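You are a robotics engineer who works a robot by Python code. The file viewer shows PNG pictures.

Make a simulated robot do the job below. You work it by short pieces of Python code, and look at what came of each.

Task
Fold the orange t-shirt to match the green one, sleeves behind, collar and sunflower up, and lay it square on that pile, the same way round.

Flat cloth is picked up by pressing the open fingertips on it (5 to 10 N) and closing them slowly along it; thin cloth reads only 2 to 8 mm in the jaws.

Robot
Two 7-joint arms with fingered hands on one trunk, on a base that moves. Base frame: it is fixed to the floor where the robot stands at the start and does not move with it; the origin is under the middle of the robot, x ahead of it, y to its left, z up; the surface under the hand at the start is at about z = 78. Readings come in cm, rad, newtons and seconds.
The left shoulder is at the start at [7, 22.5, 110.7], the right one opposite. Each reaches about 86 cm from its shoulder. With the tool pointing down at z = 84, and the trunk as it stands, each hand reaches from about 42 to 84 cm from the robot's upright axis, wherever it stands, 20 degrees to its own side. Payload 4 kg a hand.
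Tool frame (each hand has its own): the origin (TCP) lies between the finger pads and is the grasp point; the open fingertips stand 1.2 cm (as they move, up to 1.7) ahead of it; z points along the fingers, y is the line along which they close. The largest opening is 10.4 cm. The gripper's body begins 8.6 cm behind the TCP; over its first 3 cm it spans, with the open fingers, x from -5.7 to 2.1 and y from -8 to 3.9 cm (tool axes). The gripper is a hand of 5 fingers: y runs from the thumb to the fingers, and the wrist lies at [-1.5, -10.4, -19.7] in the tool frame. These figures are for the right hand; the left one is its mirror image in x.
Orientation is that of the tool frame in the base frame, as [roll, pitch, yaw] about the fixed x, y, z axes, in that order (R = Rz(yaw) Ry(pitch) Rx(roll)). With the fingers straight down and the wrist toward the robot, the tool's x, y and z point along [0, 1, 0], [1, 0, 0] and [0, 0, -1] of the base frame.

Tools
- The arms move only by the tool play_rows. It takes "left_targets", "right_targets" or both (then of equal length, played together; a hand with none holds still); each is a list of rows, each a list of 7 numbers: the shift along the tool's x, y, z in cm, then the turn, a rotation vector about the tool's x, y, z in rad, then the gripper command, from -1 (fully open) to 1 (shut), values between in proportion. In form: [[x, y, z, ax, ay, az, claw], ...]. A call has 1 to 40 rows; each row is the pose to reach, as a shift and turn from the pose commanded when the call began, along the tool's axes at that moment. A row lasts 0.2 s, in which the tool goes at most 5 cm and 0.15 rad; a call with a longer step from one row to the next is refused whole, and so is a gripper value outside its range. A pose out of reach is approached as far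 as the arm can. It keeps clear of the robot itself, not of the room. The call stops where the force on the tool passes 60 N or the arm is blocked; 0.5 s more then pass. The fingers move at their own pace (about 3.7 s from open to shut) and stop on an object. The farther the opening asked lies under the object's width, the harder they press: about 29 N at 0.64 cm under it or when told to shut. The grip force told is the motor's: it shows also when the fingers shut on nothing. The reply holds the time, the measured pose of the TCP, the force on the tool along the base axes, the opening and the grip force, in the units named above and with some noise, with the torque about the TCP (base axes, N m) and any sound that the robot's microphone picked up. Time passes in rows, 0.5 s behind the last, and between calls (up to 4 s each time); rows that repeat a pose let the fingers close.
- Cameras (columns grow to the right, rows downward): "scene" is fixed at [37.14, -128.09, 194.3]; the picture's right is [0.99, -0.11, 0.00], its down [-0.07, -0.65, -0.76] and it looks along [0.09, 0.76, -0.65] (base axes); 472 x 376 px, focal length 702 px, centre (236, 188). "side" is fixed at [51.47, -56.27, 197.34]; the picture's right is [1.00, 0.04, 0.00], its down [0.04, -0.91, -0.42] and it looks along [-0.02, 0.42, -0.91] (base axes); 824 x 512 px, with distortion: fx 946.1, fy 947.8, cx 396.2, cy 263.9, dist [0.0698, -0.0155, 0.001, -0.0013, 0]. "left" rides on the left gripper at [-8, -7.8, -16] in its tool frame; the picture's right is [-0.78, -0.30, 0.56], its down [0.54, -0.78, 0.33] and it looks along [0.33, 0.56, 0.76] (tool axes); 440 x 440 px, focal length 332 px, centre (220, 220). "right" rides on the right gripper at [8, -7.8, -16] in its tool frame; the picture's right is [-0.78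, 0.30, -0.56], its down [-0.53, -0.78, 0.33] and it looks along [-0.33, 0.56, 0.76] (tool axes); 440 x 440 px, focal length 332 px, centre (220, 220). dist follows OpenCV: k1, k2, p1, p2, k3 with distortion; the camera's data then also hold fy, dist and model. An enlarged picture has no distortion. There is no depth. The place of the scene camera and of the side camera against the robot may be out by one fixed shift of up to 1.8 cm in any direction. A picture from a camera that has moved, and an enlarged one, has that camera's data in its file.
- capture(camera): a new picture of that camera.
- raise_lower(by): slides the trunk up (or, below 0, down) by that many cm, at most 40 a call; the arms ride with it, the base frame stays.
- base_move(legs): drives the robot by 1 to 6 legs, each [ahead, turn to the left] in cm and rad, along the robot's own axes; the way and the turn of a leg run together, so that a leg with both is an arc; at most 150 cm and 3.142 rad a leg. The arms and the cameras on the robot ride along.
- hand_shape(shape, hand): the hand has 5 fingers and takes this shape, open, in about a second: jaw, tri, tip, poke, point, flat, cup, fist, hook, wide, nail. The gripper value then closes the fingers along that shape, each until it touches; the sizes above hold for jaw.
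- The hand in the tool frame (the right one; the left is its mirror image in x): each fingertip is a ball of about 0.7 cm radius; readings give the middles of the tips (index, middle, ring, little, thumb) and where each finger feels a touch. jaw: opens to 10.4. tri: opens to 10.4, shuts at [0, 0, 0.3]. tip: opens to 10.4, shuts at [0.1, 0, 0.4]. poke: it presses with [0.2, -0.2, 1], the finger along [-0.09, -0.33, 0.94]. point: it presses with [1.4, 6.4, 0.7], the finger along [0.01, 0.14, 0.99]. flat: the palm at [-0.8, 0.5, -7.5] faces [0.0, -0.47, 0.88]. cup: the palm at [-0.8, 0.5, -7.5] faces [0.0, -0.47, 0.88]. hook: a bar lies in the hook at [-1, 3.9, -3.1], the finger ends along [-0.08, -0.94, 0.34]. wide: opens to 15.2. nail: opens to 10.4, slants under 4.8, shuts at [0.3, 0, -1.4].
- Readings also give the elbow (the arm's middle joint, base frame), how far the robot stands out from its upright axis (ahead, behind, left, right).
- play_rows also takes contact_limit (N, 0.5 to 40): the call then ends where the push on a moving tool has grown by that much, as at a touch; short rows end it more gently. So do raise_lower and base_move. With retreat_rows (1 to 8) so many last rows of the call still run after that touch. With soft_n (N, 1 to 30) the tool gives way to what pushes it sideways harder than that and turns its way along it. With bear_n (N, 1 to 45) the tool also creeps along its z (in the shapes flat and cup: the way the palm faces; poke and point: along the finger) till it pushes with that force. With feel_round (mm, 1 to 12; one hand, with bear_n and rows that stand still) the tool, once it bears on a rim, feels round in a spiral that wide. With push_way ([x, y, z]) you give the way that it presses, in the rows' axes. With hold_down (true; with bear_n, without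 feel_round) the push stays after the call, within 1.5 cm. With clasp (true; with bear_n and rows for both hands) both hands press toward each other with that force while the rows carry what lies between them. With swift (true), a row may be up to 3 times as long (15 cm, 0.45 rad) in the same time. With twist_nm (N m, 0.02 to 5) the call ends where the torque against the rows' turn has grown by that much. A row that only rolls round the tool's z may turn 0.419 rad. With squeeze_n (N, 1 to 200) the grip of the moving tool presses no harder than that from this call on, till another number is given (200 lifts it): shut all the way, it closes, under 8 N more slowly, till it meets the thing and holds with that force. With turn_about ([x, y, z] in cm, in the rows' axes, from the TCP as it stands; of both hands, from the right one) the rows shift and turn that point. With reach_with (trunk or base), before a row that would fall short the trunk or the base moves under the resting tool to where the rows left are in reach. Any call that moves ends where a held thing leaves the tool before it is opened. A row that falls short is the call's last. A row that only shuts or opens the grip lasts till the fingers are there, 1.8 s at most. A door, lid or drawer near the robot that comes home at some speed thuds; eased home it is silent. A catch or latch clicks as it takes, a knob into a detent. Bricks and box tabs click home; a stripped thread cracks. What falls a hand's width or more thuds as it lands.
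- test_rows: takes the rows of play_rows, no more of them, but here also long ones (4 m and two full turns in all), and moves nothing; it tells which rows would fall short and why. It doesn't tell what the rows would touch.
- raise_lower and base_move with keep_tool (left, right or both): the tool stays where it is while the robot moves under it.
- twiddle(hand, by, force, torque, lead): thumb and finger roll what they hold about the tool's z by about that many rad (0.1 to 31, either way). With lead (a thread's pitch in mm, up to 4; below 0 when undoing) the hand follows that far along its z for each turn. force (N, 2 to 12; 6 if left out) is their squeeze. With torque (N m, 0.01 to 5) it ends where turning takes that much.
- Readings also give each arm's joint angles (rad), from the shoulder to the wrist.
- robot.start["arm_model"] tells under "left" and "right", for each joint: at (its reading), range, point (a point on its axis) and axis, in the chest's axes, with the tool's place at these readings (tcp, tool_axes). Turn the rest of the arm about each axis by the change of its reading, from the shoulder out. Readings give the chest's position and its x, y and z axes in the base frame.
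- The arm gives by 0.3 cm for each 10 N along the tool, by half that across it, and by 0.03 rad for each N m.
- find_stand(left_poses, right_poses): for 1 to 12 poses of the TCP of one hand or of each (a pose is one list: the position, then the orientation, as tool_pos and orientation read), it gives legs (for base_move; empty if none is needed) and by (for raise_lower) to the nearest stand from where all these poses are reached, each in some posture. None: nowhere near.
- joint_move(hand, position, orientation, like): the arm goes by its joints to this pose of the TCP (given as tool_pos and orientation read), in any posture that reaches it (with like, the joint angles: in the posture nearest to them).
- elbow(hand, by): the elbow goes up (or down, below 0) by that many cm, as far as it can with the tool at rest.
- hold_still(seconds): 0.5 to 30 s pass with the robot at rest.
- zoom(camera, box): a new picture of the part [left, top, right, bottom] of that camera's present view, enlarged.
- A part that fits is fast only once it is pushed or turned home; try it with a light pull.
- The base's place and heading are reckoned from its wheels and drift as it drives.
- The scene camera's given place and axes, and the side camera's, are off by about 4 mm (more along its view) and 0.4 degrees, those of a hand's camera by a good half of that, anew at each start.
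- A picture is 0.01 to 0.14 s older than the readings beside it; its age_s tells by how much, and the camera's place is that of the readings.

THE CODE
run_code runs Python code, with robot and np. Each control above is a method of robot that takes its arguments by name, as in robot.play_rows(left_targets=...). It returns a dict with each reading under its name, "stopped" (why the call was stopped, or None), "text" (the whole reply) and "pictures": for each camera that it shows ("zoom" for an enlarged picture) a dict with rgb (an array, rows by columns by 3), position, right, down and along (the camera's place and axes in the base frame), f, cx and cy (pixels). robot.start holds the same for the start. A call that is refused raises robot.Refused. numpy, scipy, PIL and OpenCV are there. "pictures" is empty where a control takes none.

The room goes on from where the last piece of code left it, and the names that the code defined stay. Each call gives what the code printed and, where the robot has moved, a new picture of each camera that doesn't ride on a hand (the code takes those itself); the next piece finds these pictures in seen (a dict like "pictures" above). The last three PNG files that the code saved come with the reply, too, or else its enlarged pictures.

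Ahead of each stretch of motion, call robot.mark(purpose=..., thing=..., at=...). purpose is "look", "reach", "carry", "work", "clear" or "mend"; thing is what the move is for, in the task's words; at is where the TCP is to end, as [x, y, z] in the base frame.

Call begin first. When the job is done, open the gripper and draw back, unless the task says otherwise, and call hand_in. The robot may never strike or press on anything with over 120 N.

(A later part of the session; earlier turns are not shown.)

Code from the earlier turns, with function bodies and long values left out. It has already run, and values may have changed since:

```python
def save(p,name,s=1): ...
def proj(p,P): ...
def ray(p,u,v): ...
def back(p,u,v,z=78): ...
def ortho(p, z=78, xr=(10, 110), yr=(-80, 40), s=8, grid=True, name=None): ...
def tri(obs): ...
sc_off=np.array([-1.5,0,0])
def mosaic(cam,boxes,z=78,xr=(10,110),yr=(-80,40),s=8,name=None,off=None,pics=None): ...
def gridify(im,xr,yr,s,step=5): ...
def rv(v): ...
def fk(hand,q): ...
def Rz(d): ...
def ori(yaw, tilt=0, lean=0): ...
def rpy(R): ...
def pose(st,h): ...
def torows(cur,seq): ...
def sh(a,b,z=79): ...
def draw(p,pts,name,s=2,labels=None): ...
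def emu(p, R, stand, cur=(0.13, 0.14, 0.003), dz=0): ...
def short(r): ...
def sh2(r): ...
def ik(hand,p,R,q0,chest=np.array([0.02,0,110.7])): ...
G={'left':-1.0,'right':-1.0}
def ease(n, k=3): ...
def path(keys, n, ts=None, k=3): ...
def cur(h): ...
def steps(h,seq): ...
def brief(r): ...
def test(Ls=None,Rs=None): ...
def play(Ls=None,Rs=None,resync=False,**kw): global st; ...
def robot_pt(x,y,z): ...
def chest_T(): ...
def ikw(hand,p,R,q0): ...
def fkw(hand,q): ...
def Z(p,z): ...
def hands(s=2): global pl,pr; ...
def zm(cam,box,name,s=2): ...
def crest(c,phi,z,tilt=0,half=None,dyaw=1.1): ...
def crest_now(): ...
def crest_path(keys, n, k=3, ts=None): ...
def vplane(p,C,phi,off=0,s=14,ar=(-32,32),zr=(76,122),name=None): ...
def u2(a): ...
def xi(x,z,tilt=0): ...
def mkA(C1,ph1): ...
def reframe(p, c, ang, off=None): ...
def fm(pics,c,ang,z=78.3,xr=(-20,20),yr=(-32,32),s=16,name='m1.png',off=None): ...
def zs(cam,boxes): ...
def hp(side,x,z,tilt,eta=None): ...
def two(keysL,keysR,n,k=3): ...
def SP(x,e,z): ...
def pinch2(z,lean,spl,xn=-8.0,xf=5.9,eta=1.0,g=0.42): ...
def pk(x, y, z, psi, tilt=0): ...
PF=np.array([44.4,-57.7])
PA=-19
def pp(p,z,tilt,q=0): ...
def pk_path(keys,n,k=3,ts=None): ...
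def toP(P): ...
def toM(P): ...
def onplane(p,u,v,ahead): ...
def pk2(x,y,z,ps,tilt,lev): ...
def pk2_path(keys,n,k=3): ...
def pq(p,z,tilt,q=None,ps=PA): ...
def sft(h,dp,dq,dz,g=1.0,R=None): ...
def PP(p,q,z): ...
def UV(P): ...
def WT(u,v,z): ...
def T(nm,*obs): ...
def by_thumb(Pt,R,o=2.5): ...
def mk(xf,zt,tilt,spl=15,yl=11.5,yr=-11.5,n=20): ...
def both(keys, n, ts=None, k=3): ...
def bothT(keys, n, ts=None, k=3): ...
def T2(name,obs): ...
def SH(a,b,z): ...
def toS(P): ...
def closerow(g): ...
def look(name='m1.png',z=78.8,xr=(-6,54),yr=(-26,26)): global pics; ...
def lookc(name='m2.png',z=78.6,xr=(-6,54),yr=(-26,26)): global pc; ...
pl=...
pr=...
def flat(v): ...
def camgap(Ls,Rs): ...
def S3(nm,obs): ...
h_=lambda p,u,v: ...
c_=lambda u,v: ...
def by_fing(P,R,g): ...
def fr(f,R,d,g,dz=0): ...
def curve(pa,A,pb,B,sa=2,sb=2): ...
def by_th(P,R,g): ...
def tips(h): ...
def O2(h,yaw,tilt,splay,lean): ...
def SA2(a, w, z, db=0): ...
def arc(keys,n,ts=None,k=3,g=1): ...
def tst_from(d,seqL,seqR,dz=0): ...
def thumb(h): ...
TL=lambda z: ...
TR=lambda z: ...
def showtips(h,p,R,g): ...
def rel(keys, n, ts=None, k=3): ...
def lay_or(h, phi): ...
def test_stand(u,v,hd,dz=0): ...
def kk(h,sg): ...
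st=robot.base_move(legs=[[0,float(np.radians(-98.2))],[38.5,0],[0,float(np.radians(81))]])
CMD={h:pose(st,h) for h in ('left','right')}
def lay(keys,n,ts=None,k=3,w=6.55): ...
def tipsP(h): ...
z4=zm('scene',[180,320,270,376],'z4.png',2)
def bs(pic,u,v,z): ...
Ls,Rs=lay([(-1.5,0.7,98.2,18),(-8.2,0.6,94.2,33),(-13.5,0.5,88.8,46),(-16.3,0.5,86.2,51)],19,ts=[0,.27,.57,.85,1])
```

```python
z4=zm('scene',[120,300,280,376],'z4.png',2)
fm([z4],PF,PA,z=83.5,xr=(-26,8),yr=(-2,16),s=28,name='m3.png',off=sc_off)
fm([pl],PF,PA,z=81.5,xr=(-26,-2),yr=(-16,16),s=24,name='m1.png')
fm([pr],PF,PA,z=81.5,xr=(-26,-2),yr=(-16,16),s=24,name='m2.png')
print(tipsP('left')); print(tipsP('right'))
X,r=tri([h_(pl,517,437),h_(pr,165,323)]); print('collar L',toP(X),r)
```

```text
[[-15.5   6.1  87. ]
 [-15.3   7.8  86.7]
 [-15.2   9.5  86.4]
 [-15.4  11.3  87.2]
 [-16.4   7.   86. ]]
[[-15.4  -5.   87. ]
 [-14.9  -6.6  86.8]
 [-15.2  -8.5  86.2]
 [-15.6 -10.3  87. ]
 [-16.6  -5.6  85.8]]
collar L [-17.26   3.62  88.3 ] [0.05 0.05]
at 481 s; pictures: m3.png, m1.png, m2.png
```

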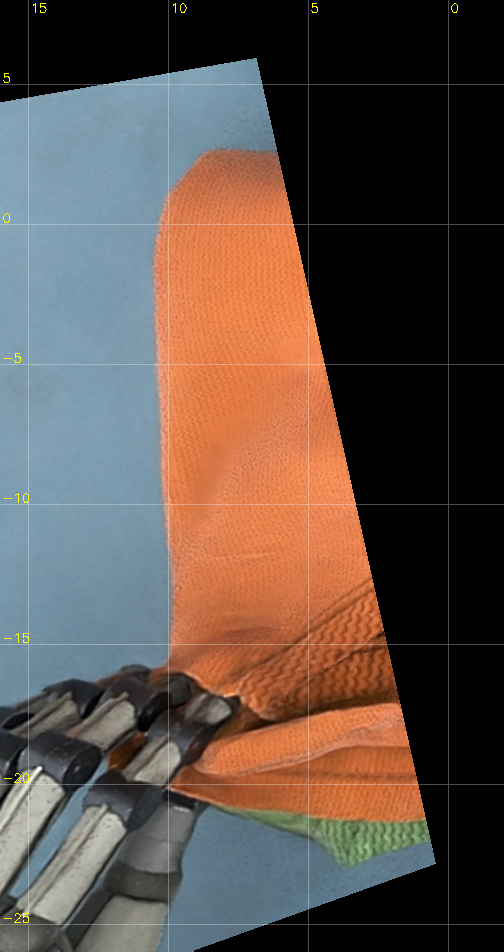

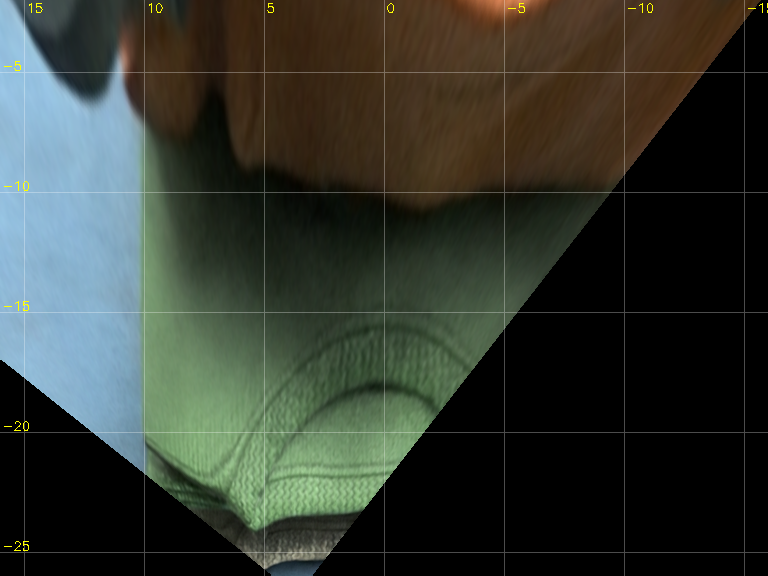

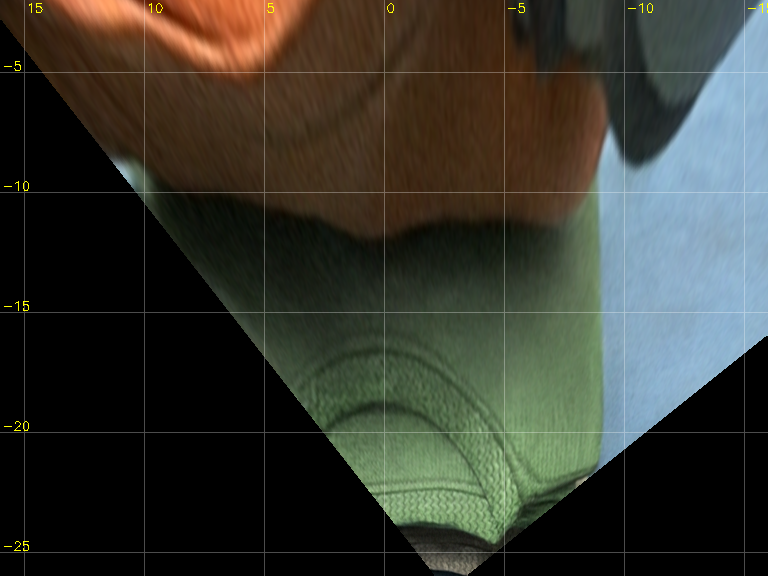

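```python
PDv=np.r_[u2(PA),0]; QDv=np.r_[u2(PA+90),0]
La,Ra=lay([(-17.3,0.5,84.3,51)],4,k=1)
out={}
for h,S in (('left',La),('right',Ra)):
    p,R,_=S[-1]; t0=p+R@np.array([0,-0.75,0.28]); S=list(S)
    for g,d,dz in [(0.9,0,0),(0.8,0,0),(0.7,0.3,0),(0.6,0.8,-0.1),(0.5,1.5,-0.2),(0.42,2.4,-0.3),(0.42,3.4,-0.3),(0.42,4.5,-0.3),(0.42,5.6,-0.2),(0.42,6.6,0),(0.42,7.4,0.3),(0.42,7.9,0.6)]:
        S.append((by_th(t0-d*PDv+[0,0,dz],R,g),R,g))
    out[h]=S
Ls,Rs=out['left'],out['right']
print(camgap(Ls,Rs),toP(Ls[-1][0]),toP(Rs[-1][0]))
if test(Ls,Rs):
    robot.mark(purpose='clear',thing='folded orange t-shirt (let go on the pile)',at=list(map(float,Rs[-1][0])))
    play(Ls,Rs)
    hands(2)
    z3=zm('scene',[110,290,280,376],'z3.png',2)
    print(st['left_elbow'],st['right_elbow'])
```

```text
9.796329398462557 [-24.37   6.82  86.13] [-24.37  -5.82  86.13]
L steps (np.float64(1.1), 0.0)
R steps (np.float64(1.1), 0.0)
ok
{'stopped': None, 'time_s': 489.1, 'left_tool_pos': [23.52, -43.33, 86.17], 'left_force': [0.6, 0.6, -0.4], 'left_opening': 2.81, 'left_gripper_force': 0.0, 'right_tool_pos': [19.42, -55.3, 86.16], 'right_force': [-0.4, -1.6, -0.3], 'right_opening': 2.93, 'right_gripper_force': 0.1}
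wall 87.0
[29.6, -6.6, 89.8] [-33.8, -58.0, 88.1]
at 489 s; pictures: scene, side, l.png, r.png, z3.png
```

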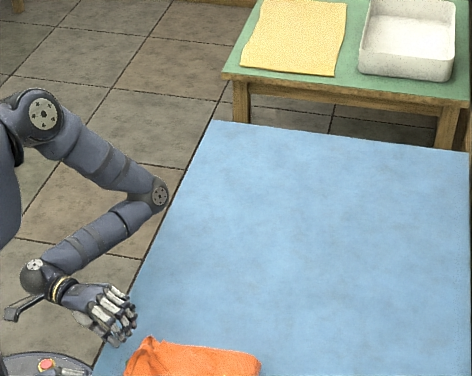

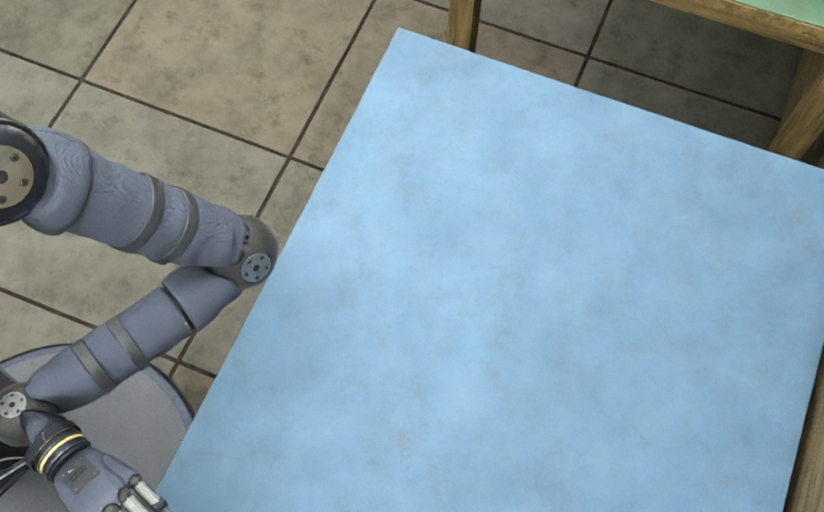

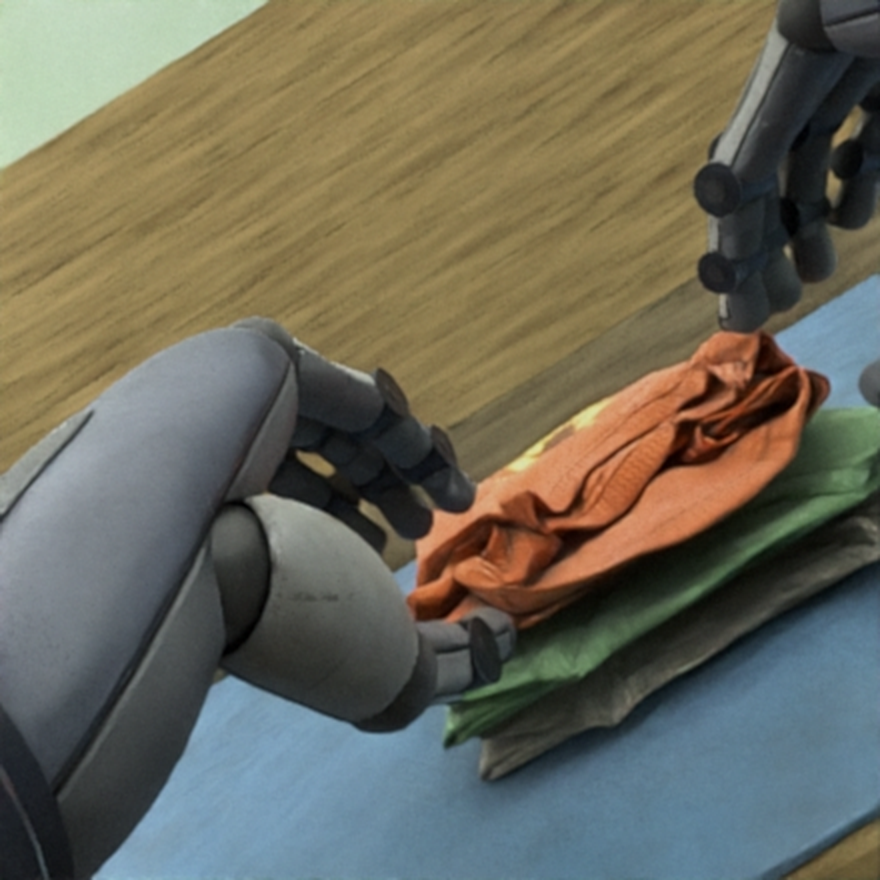

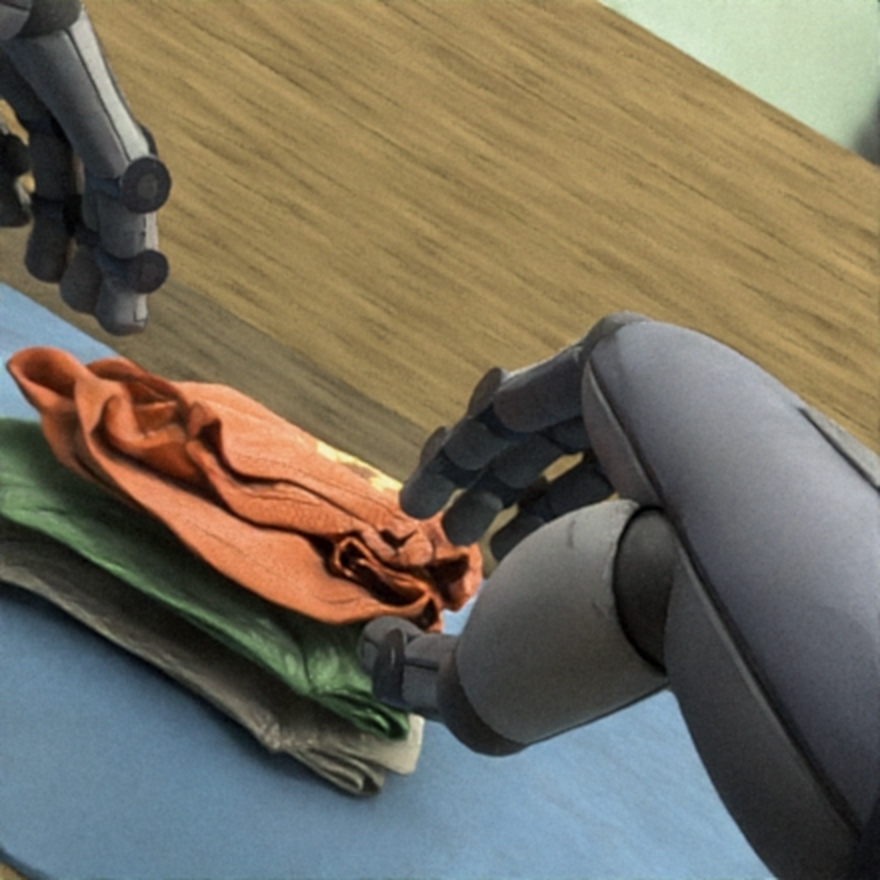

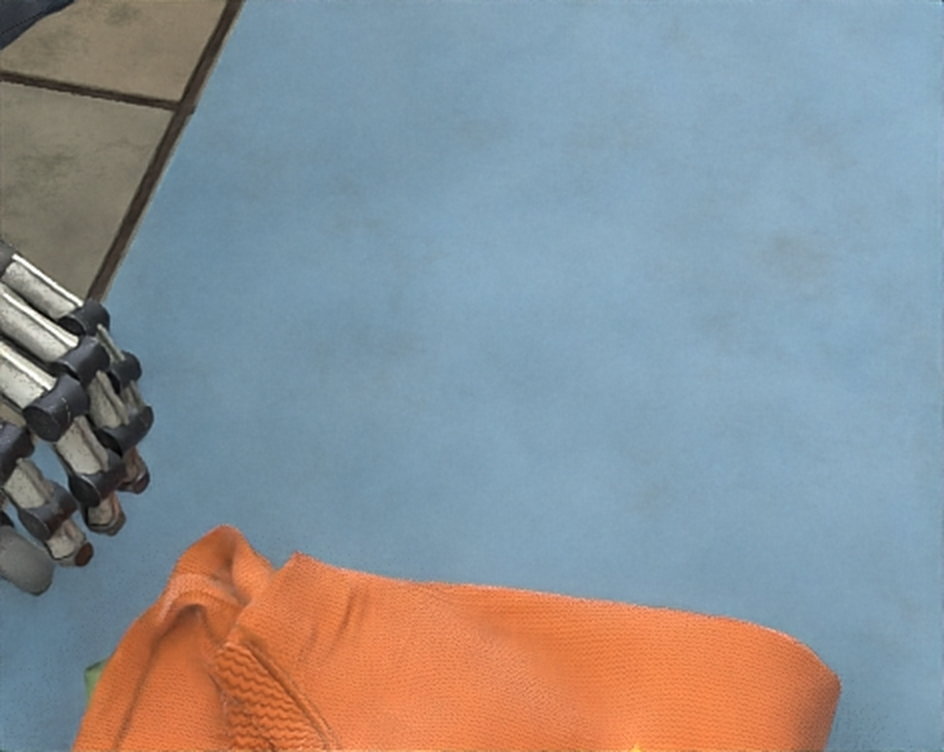

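```python
print({h:(toP(CMD[h][0]),G[h]) for h in CMD}, st['time_s'])
zA=zm('left',[195,215,315,335],'z1.png',2)
zB=zm('left',[315,150,425,260],'z2.png',2)
zC=zm('right',[140,215,255,330],'z3.png',2)
```

```text
{'left': (array([-24.37,   6.82,  86.13]), 0.42), 'right': (array([-24.37,  -5.82,  86.13]), 0.42)} 489.1
at 489 s; pictures: z1.png, z2.png, z3.png
```

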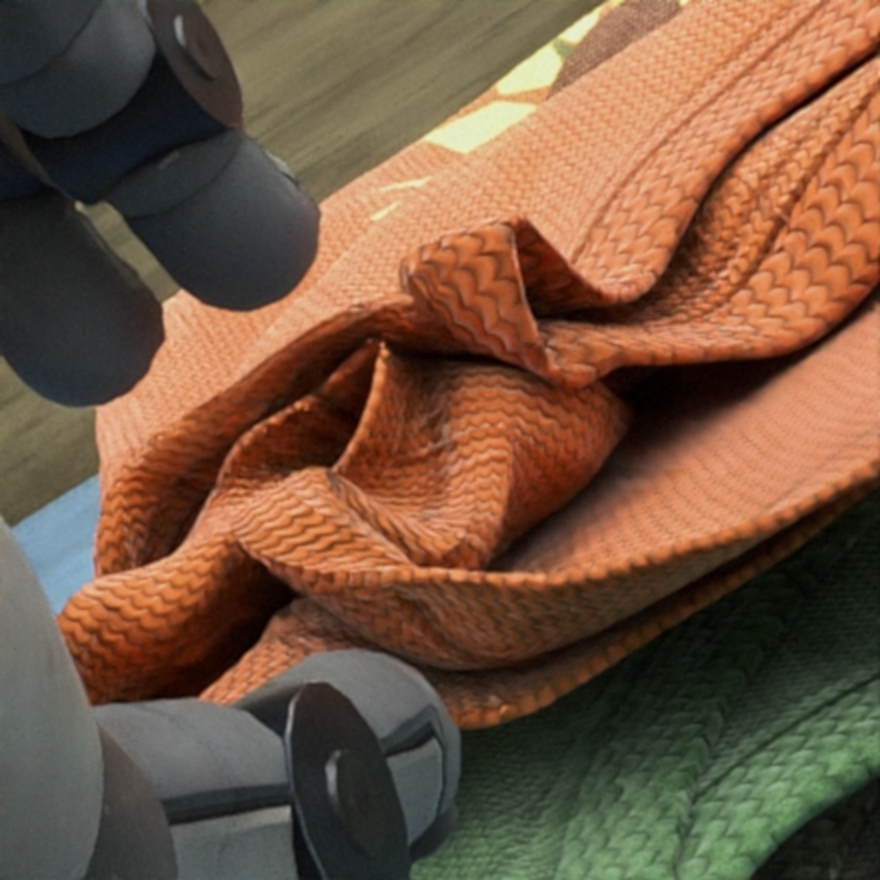

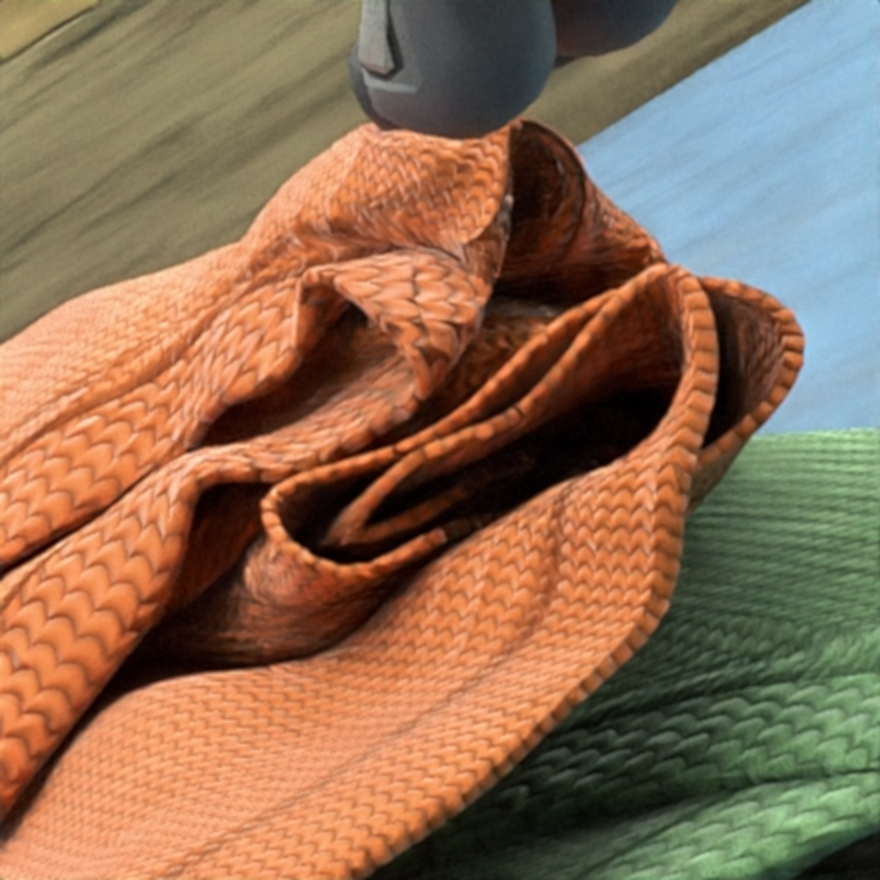

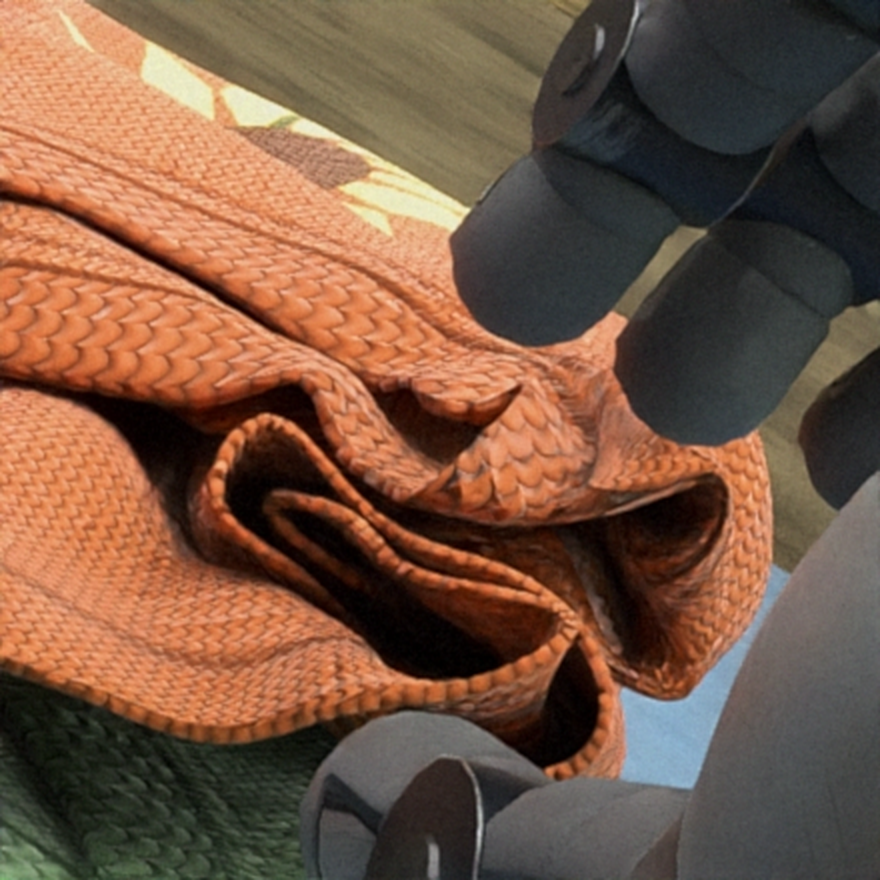

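```python
zD=zm('right',[0,155,135,290],'z4.png',2)
zE=zm('scene',[120,325,190,376],'z5.png',2)
z4=zm('scene',[115,300,275,376],'z6.png',2)
fm([z4],PF,PA,z=84,xr=(-26,8),yr=(-2,16),s=28,name='m3.png',off=sc_off)
import os; os.remove('z6.png')
```

```text
at 489 s; pictures: z4.png, z5.png, m3.png
```

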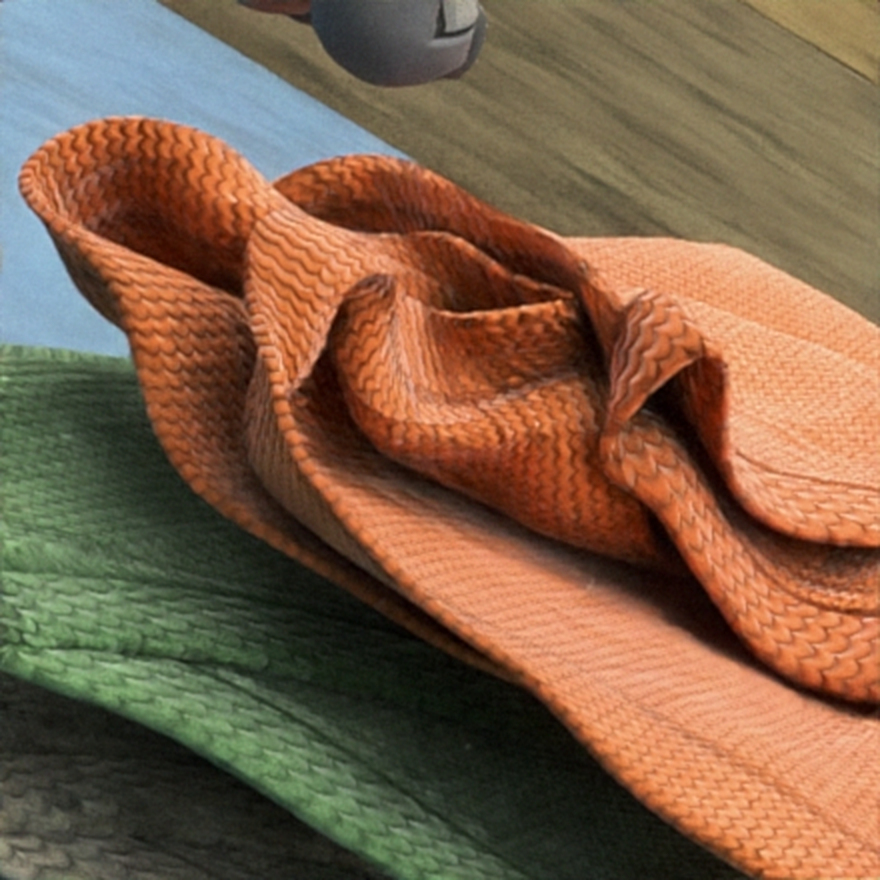

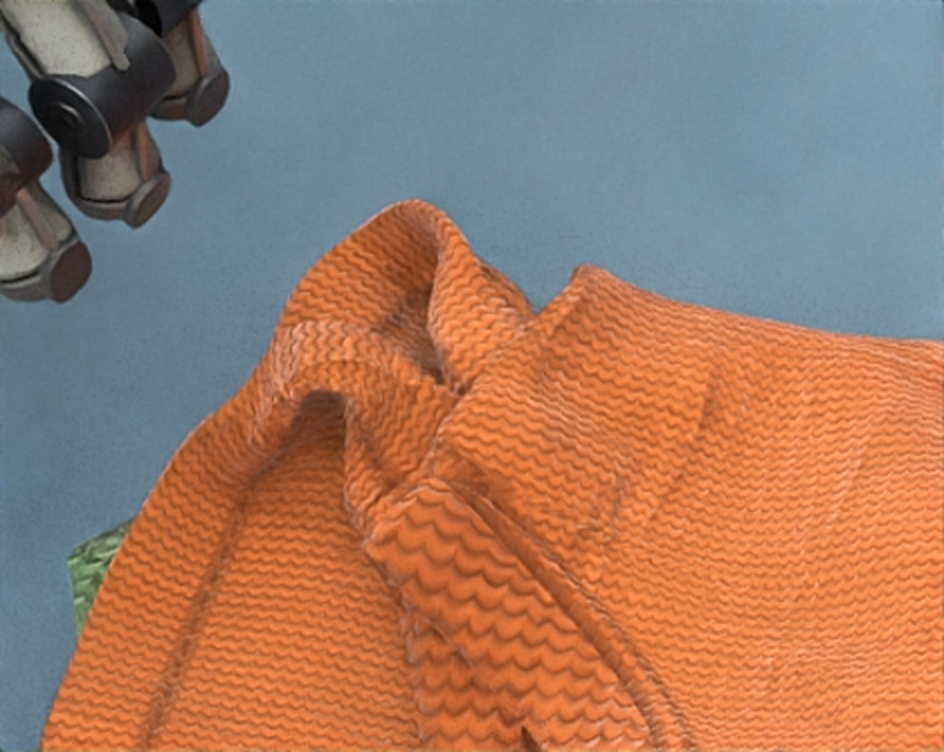

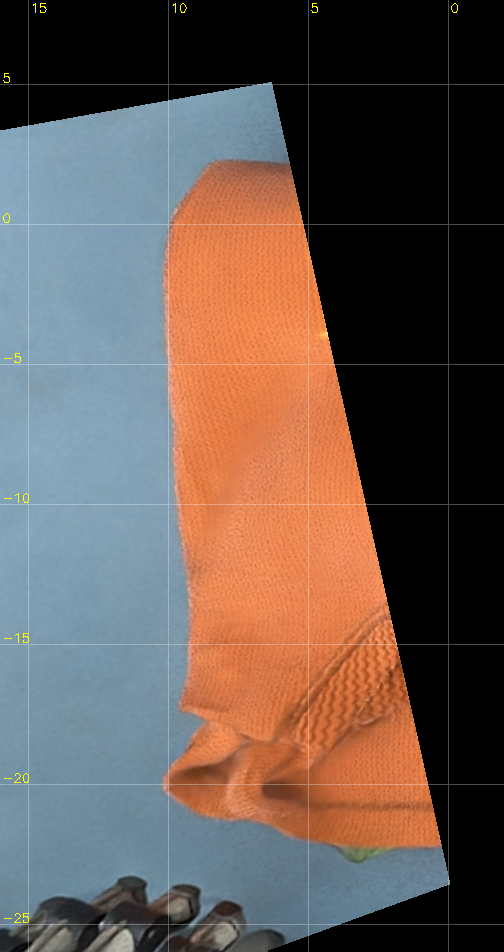

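```python
def P3(nm,obs):
    X,r=tri(obs); print(nm,toP(X),r); return X
P3('L tip top',[h_(zA,520,220),h_(zD,702,340)])
P3('L tip low',[h_(zA,560,380),h_(zD,608,440)])
P3('L seam',[h_(zA,408,262),h_(zD,640,292)])
P3('L front rib',[h_(zA,625,300),h_(zD,740,495)])
P3('L flap pt',[h_(zA,383,345),h_(zD,570,298)])
P3('L flap 2',[h_(zA,335,470),h_(zD,435,312)])
P3('L hem bump',[h_(zA,320,470),h_(zD,378,277)])
P3('L hem kink',[h_(zA,430,565),h_(zD,290,390)])
P3('L shoulder',[h_(zA,100,490),h_(zD,300,168)])
P3('R tip top',[h_(zB,305,272),h_(zC,520,385)])
P3('R tip low',[h_(zB,420,400),h_(zC,400,497)])
P3('R back rib',[h_(zB,200,458),h_(zC,310,362)])
P3('R shoulder',[h_(zB,515,122),h_(zC,720,478)])
P3('R sh low',[h_(zB,655,255),h_(zC,680,698)])
P3('R flap in',[h_(zB,270,492),h_(zC,262,418)])
P3('R flap out',[h_(zB,662,265),h_(zC,575,625)])
P3('R seam',[h_(zB,490,262),h_(zC,585,495)])
P3('flower',[h_(pl,562,430),h_(pr,355,470)])
print(tipsP('left')); print(tipsP('right'))
for h in ('left','right'):
    p,R=CMD[h]; print(h,'z axis',np.round([R[:,2]@PDv,R[:,2]@QDv,R[2,2]],2),'y',np.round([R[:,1]@PDv,R[:,1]@QDv,R[2,1]],2),'x',np.round([R[:,0]@PDv,R[:,0]@QDv,R[2,0]],2))
```

```text
L tip top [-19.15   3.3   85.99] [0.06 0.06]
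L tip low [-18.66   3.77  84.34] [0.02 0.02]
L seam [-18.36   4.46  86.05] [0.13 0.13]
L front rib [-16.94   2.6   84.32] [0.07 0.07]
L flap pt [-18.32   5.13  85.5 ] [0.07 0.07]
L flap 2 [-18.7    6.22  84.67] [0.12 0.12]
L hem bump [-20.24   6.28  85.  ] [0.16 0.16]
L hem kink [-21.59   5.82  83.9 ] [0.24 0.24]
L shoulder [-18.84   8.34  85.54] [0.36 0.36]
R tip top [-17.41  -5.25  86.1 ] [0.21 0.21]
R tip low [-19.33  -4.77  84.81] [0.17 0.17]
R back rib [-17.7   -3.31  85.17] [0.15 0.15]
R shoulder [-18.19  -7.41  86.4 ] [0.16 0.16]
R sh low [-17.46  -8.3   84.33] [0.31 0.31]
R flap in [-19.07  -3.26  84.74] [0.19 0.19]
R flap out [-20.53  -6.7   84.9 ] [0.19 0.19]
R seam [-18.55  -6.32  85.53] [0.08 0.08]
flower [-6.38 -0.96 85.93] [0.35 0.35]
[[-23.1   5.7  87.8]
 [-22.6   7.3  87.7]
 [-22.2   9.1  87.9]
 [-22.6  10.8  88.6]
 [-25.4   7.   84.1]]
[[-23.1  -4.8  87.8]
 [-22.5  -6.4  87.7]
 [-22.3  -8.1  87.8]
 [-22.5  -9.8  88.6]
 [-25.4  -6.1  84.1]]
left z axis [ 0.76 -0.3  -0.57] y [ 0.55 -0.16  0.82] x [ 0.34  0.94 -0.05]
right z axis [ 0.76  0.3  -0.57] y [0.55 0.16 0.82] x [-0.34  0.94  0.05]
at 489 s; pictures: none, as the robot has not moved
```

```python
def thpath(h,pts,n,ts=None,k=2,R=None):
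    # pts: (p,q,z,g) of the thumb tip; orientation kept or given per point
    p0,R0_=CMD[h]; keys=[(p0,R0_,G[h])]
    for i,(p,q,z,g) in enumerate(pts):
        Ri=R0_ if R is None else R[i]
        keys.append((by_th(PP(p,q,z),Ri,g),Ri,g))
    return path(keys,n,ts,k)
ts=[0,.35,.62,.78,1]
Ls=thpath('left',[(-23.6,7.1,86.2,.38),(-20.6,7.2,86.5,.33),(-19.8,7.2,85.6,.3),(-19.6,7.2,84.0,.3)],11,ts)
Rs=thpath('right',[(-23.6,-6.4,86.0,.38),(-20.8,-6.6,86.2,.33),(-20.0,-6.6,85.4,.3),(-19.8,-6.6,84.0,.3)],11,ts)
print(camgap(Ls,Rs))
if test(Ls,Rs):
    robot.mark(purpose='reach',thing='shoulders of the orange t-shirt (top half only)',at=list(map(float,Rs[-1][0])))
    play(Ls,Rs)
    print(tipsP('left')); print(tipsP('right'))
    zA=zm('left',[150,100,440,390],'z1.png',2)
    zC=zm('right',[0,110,290,400],'z2.png',2)
    zE=zm('scene',[110,315,200,376],'z3.png',2)
```

```text
9.826516904200034
L steps (np.float64(1.46), 0.0)
R steps (np.float64(1.35), 0.0)
ok
{'stopped': None, 'time_s': 491.7, 'left_tool_pos': [29.24, -45.22, 86.24], 'left_force': [1.6, -0.1, -2.5], 'left_opening': 3.5, 'left_gripper_force': 0.1, 'right_tool_pos': [24.72, -57.59, 86.29], 'right_force': [0.3, -1.7, 0.4], 'right_opening': 3.65, 'right_gripper_force': 0.1}
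wall 23.4
[[-16.9   5.8  88.2]
 [-16.3   7.4  88. ]
 [-16.    9.   88.3]
 [-16.4  10.8  89. ]
 [-19.6   7.2  83.9]]
[[-17.2  -5.3  88.2]
 [-16.5  -6.8  88. ]
 [-16.3  -8.4  88.2]
 [-16.6 -10.3  89. ]
 [-19.8  -6.6  84. ]]
at 492 s; pictures: scene, side, z1.png, z2.png, z3.png
```

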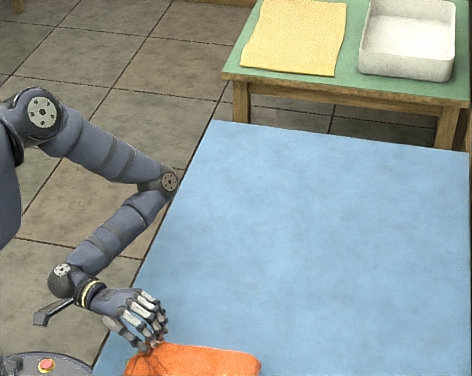

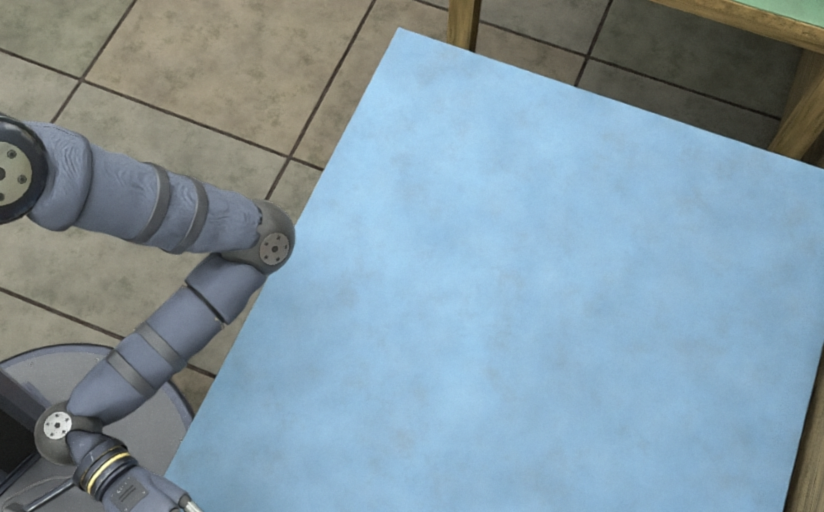

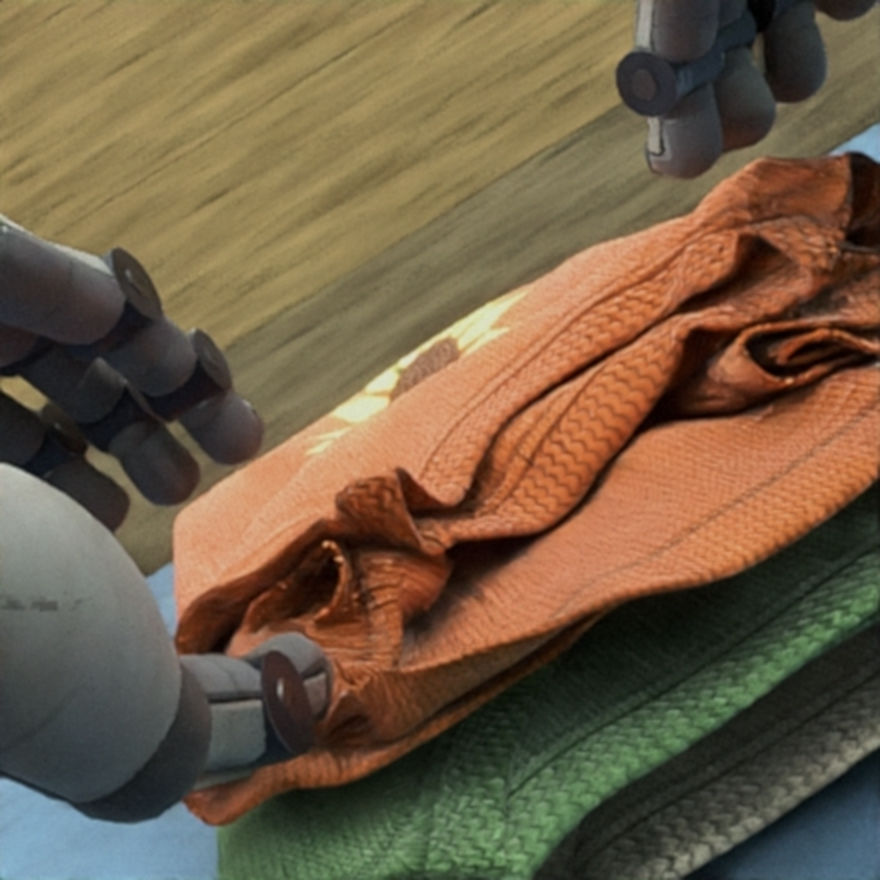

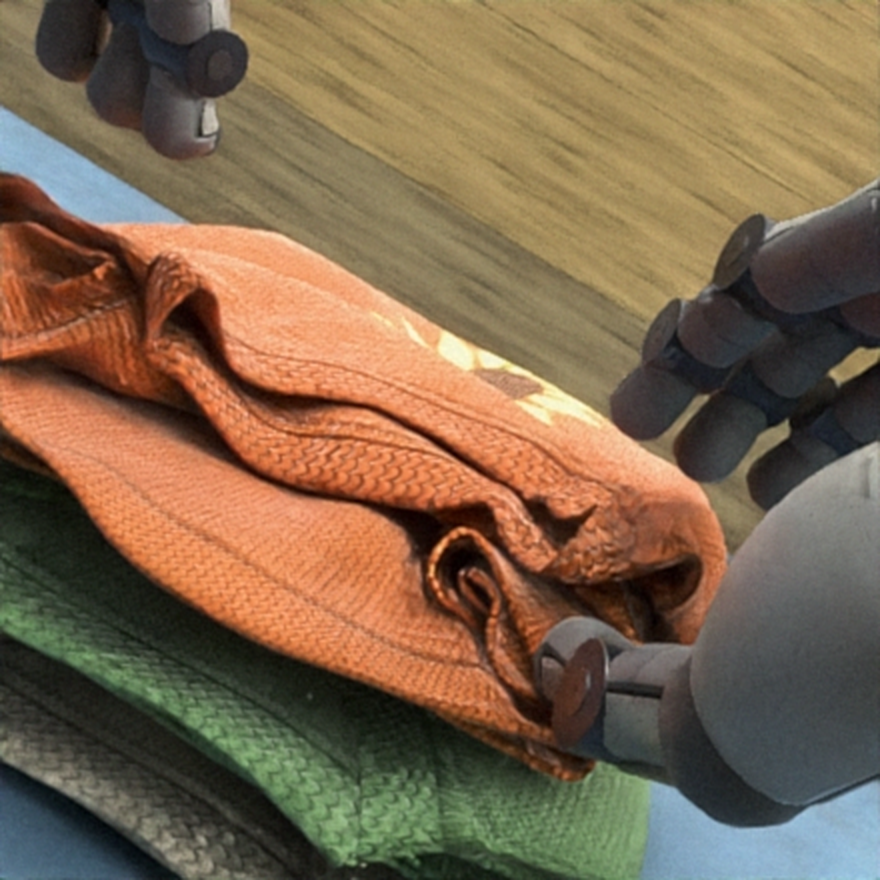

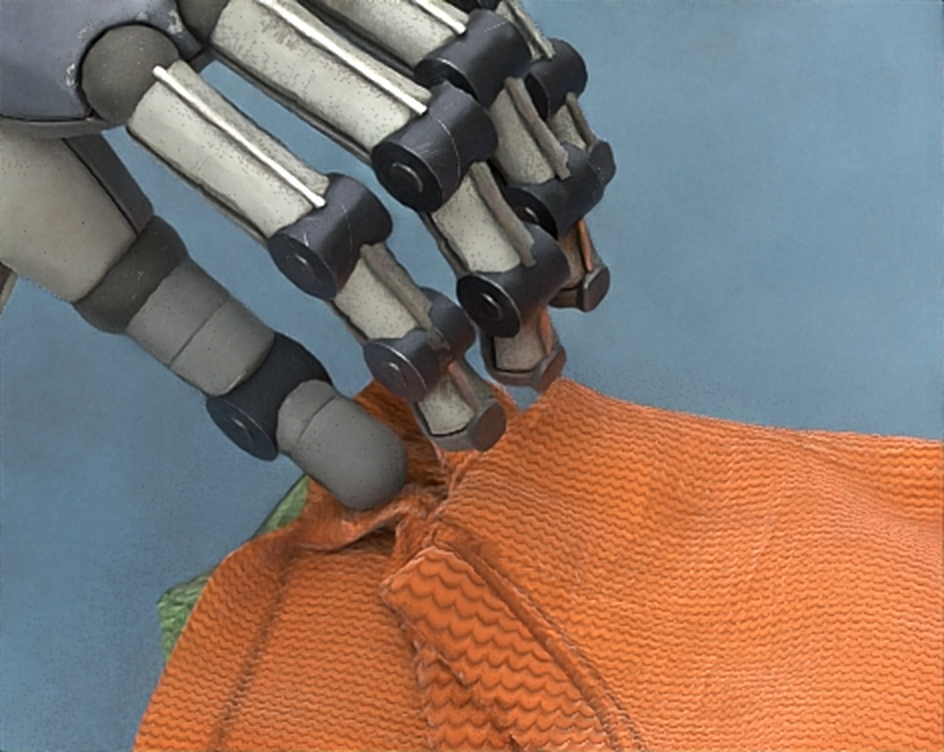

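```python
zA=zm('left',[200,245,300,345],'z1.png',2)
zD=zm('right',[0,155,90,245],'z2.png',2)
zE=zm('scene',[135,335,175,370],'z3.png',2)
```

```text
at 492 s; pictures: z1.png, z2.png, z3.png
```

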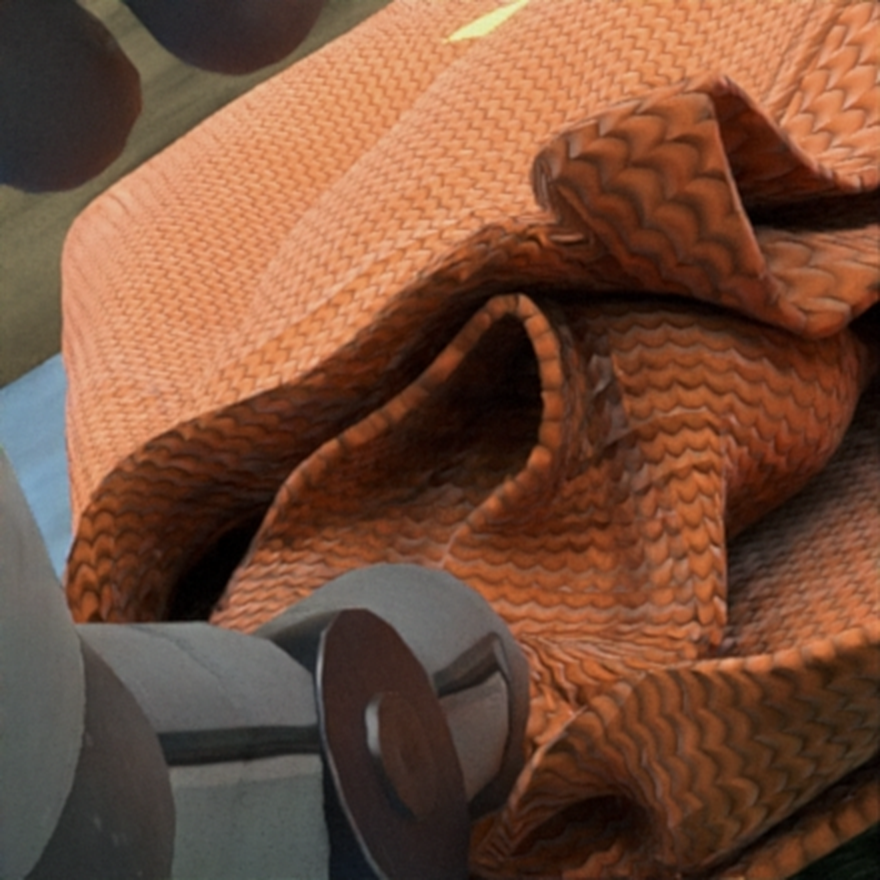

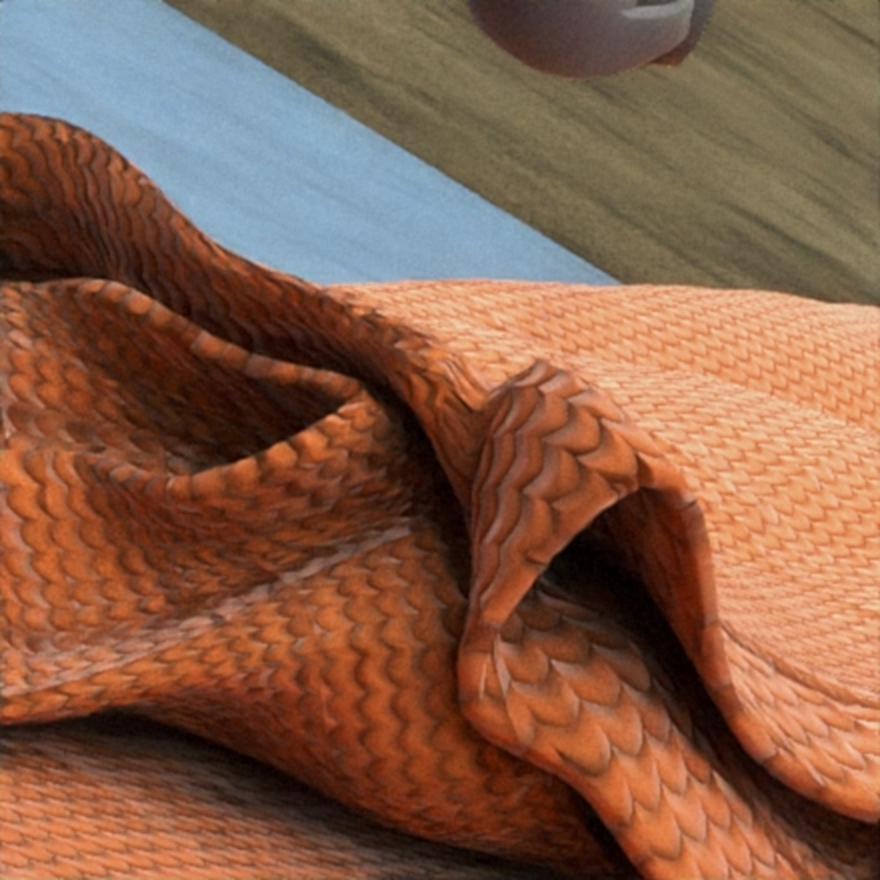

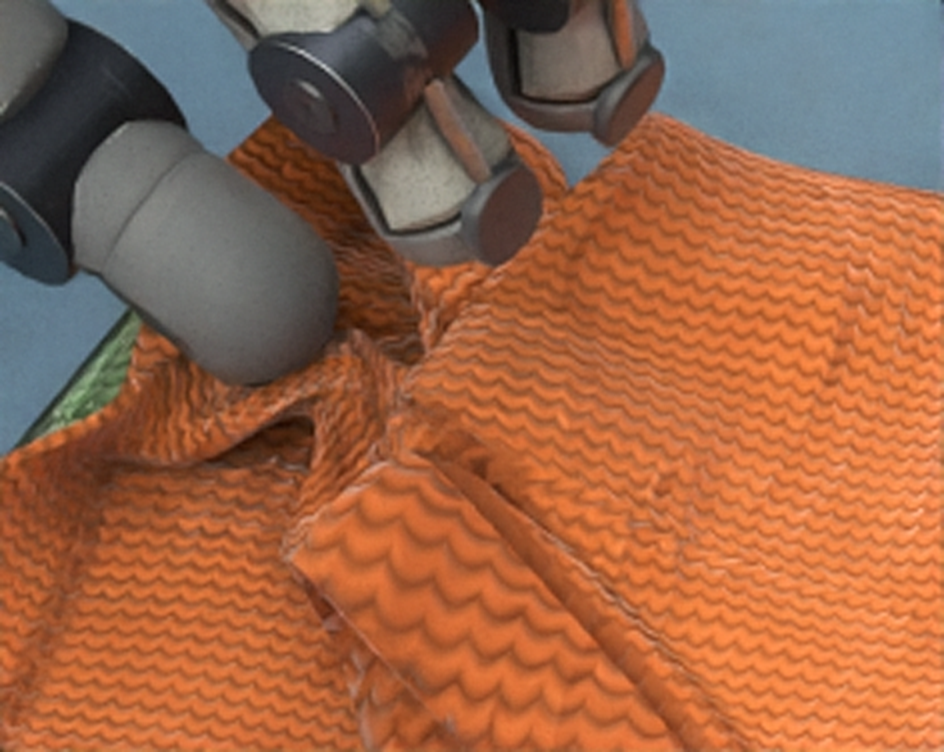

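```python
def curve3(picA,ptsA,picB,ptsB):
    # match points of a curve in A with the best point on a polyline in B
    B=np.array(ptsB,float); dense=np.vstack([np.linspace(B[i],B[i+1],25) for i in range(len(B)-1)])
    for a in ptsA:
        res=[tri([h_(picA,*a),h_(picB,*b)]) for b in dense]
        j=int(np.argmin([max(r[1]) for r in res])); print(a,dense[j].round(),toP(res[j][0]),res[j][1])
print('hem lip'); curve3(zA,[(510,297),(430,378),(350,440),(290,490),(255,555)],zD,[(365,385),(290,370),(205,345),(150,310),(100,283),(0,285)])
print('shoulder edge'); curve3(zA,[(500,228),(400,290),(290,380),(190,420),(110,470)],zD,[(440,370),(370,310),(290,278),(210,240),(150,180),(90,130),(20,115)])
for z in (84.5,85,85.5,86): print(z,bs(zE,655,115,z),bs(zE,570,195,z),bs(zE,415,370,z),'lip',bs(zE,505,125,z),bs(zE,415,290,z))
th=pose(st,'left'); th=th[0]+th[1]@np.array(st['left_fingertips'][4]); q=dict(zE); q['position']=zE['position']+sc_off; print(proj(q,th)*2, toP(th))
```

```text
hem lip
(510, 297) [365. 385.] [-18.36   5.22  85.31] [0.09 0.09]
(430, 378) [365. 385.] [-16.87   5.99  84.9 ] [0. 0.]
(350, 440) [334. 379.] [-15.74   6.77  84.58] [0. 0.]
(290, 490) [299. 372.] [-14.94   7.43  84.31] [0. 0.]
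(255, 555) [ 79. 283.] [-17.29   7.66  84.59] [0. 0.]
shoulder edge
(500, 228) [ 92. 132.] [-22.04   5.09  86.44] [0.07 0.07]
(400, 290) [ 90. 130.] [-21.03   5.75  86.25] [0.07 0.07]
(290, 380) [ 98. 136.] [-19.5    6.65  85.9 ] [0.02 0.02]
(190, 420) [100. 138.] [-18.19   7.45  85.7 ] [0.08 0.08]
(110, 470) [ 98. 136.] [-16.93   8.26  85.46] [0.08 0.08]
84.5 [-17.13   9.15  84.5 ] [-17.61   8.14  84.5 ] [-18.39   6.04  84.5 ] lip [-18.41   8.75  84.5 ] [-18.65   6.86  84.5 ]
85 [-16.99   8.79  85.  ] [-17.47   7.79  85.  ] [-18.23   5.7   85.  ] lip [-18.26   8.39  85.  ] [-18.5    6.51  85.  ]
85.5 [-16.84   8.43  85.5 ] [-17.32   7.44  85.5 ] [-18.08   5.36  85.5 ] lip [-18.11   8.04  85.5 ] [-18.34   6.17  85.5 ]
86 [-16.7    8.07  86.  ] [-17.17   7.08  86.  ] [-17.93   5.01  86.  ] lip [-17.96   7.68  86.  ] [-18.19   5.82  86.  ]
[326.52752938 282.63204486] [-19.61   7.16  83.93]
at 492 s; pictures: none, as the robot has not moved
```

```python
Ls=thpath('left',[(-19.6,7.4,85.9,.3),(-18.2,7.7,86.1,.3),(-17.7,7.7,85.4,.3),(-17.6,7.7,84.0,.3),(-15.7,7.5,83.9,.3)],14,[0,.2,.38,.5,.7,1],k=1)
Rs=thpath('right',[(-19.6,-6.6,83.9,.3),(-17.2,-6.6,83.9,.3)],14,[0,.5,1],k=1)
print(camgap(Ls,Rs))
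if test(Ls,Rs):
    play(Ls,Rs)
    print(tipsP('left')); print(tipsP('right'))
    zA=zm('left',[180,220,320,360],'z1.png',2)
    zC=zm('right',[130,220,270,360],'z2.png',2)
    zE=zm('scene',[125,325,190,376],'z3.png',2)
```

```text
10.414085432516604
L steps (np.float64(0.88), 0.0)
R steps (np.float64(0.52), 0.0)
ok
{'stopped': None, 'time_s': 495.0, 'left_tool_pos': [32.99, -46.21, 86.19], 'left_force': [1.2, -0.4, -2.8], 'left_opening': 3.5, 'left_gripper_force': 0.0, 'right_tool_pos': [27.2, -58.43, 86.17], 'right_force': [-0.1, -1.6, 1.0], 'right_opening': 3.72, 'right_gripper_force': 0.1}
wall 59.3
[[-13.    6.1  88.1]
 [-12.5   7.7  88. ]
 [-12.1   9.3  88.2]
 [-12.5  11.1  88.9]
 [-15.7   7.4  83.9]]
[[-14.6  -5.3  88.1]
 [-13.9  -6.8  87.9]
 [-13.7  -8.4  88.1]
 [-14.  -10.2  88.9]
 [-17.3  -6.6  83.9]]
at 495 s; pictures: scene, side, z1.png, z2.png, z3.png
```

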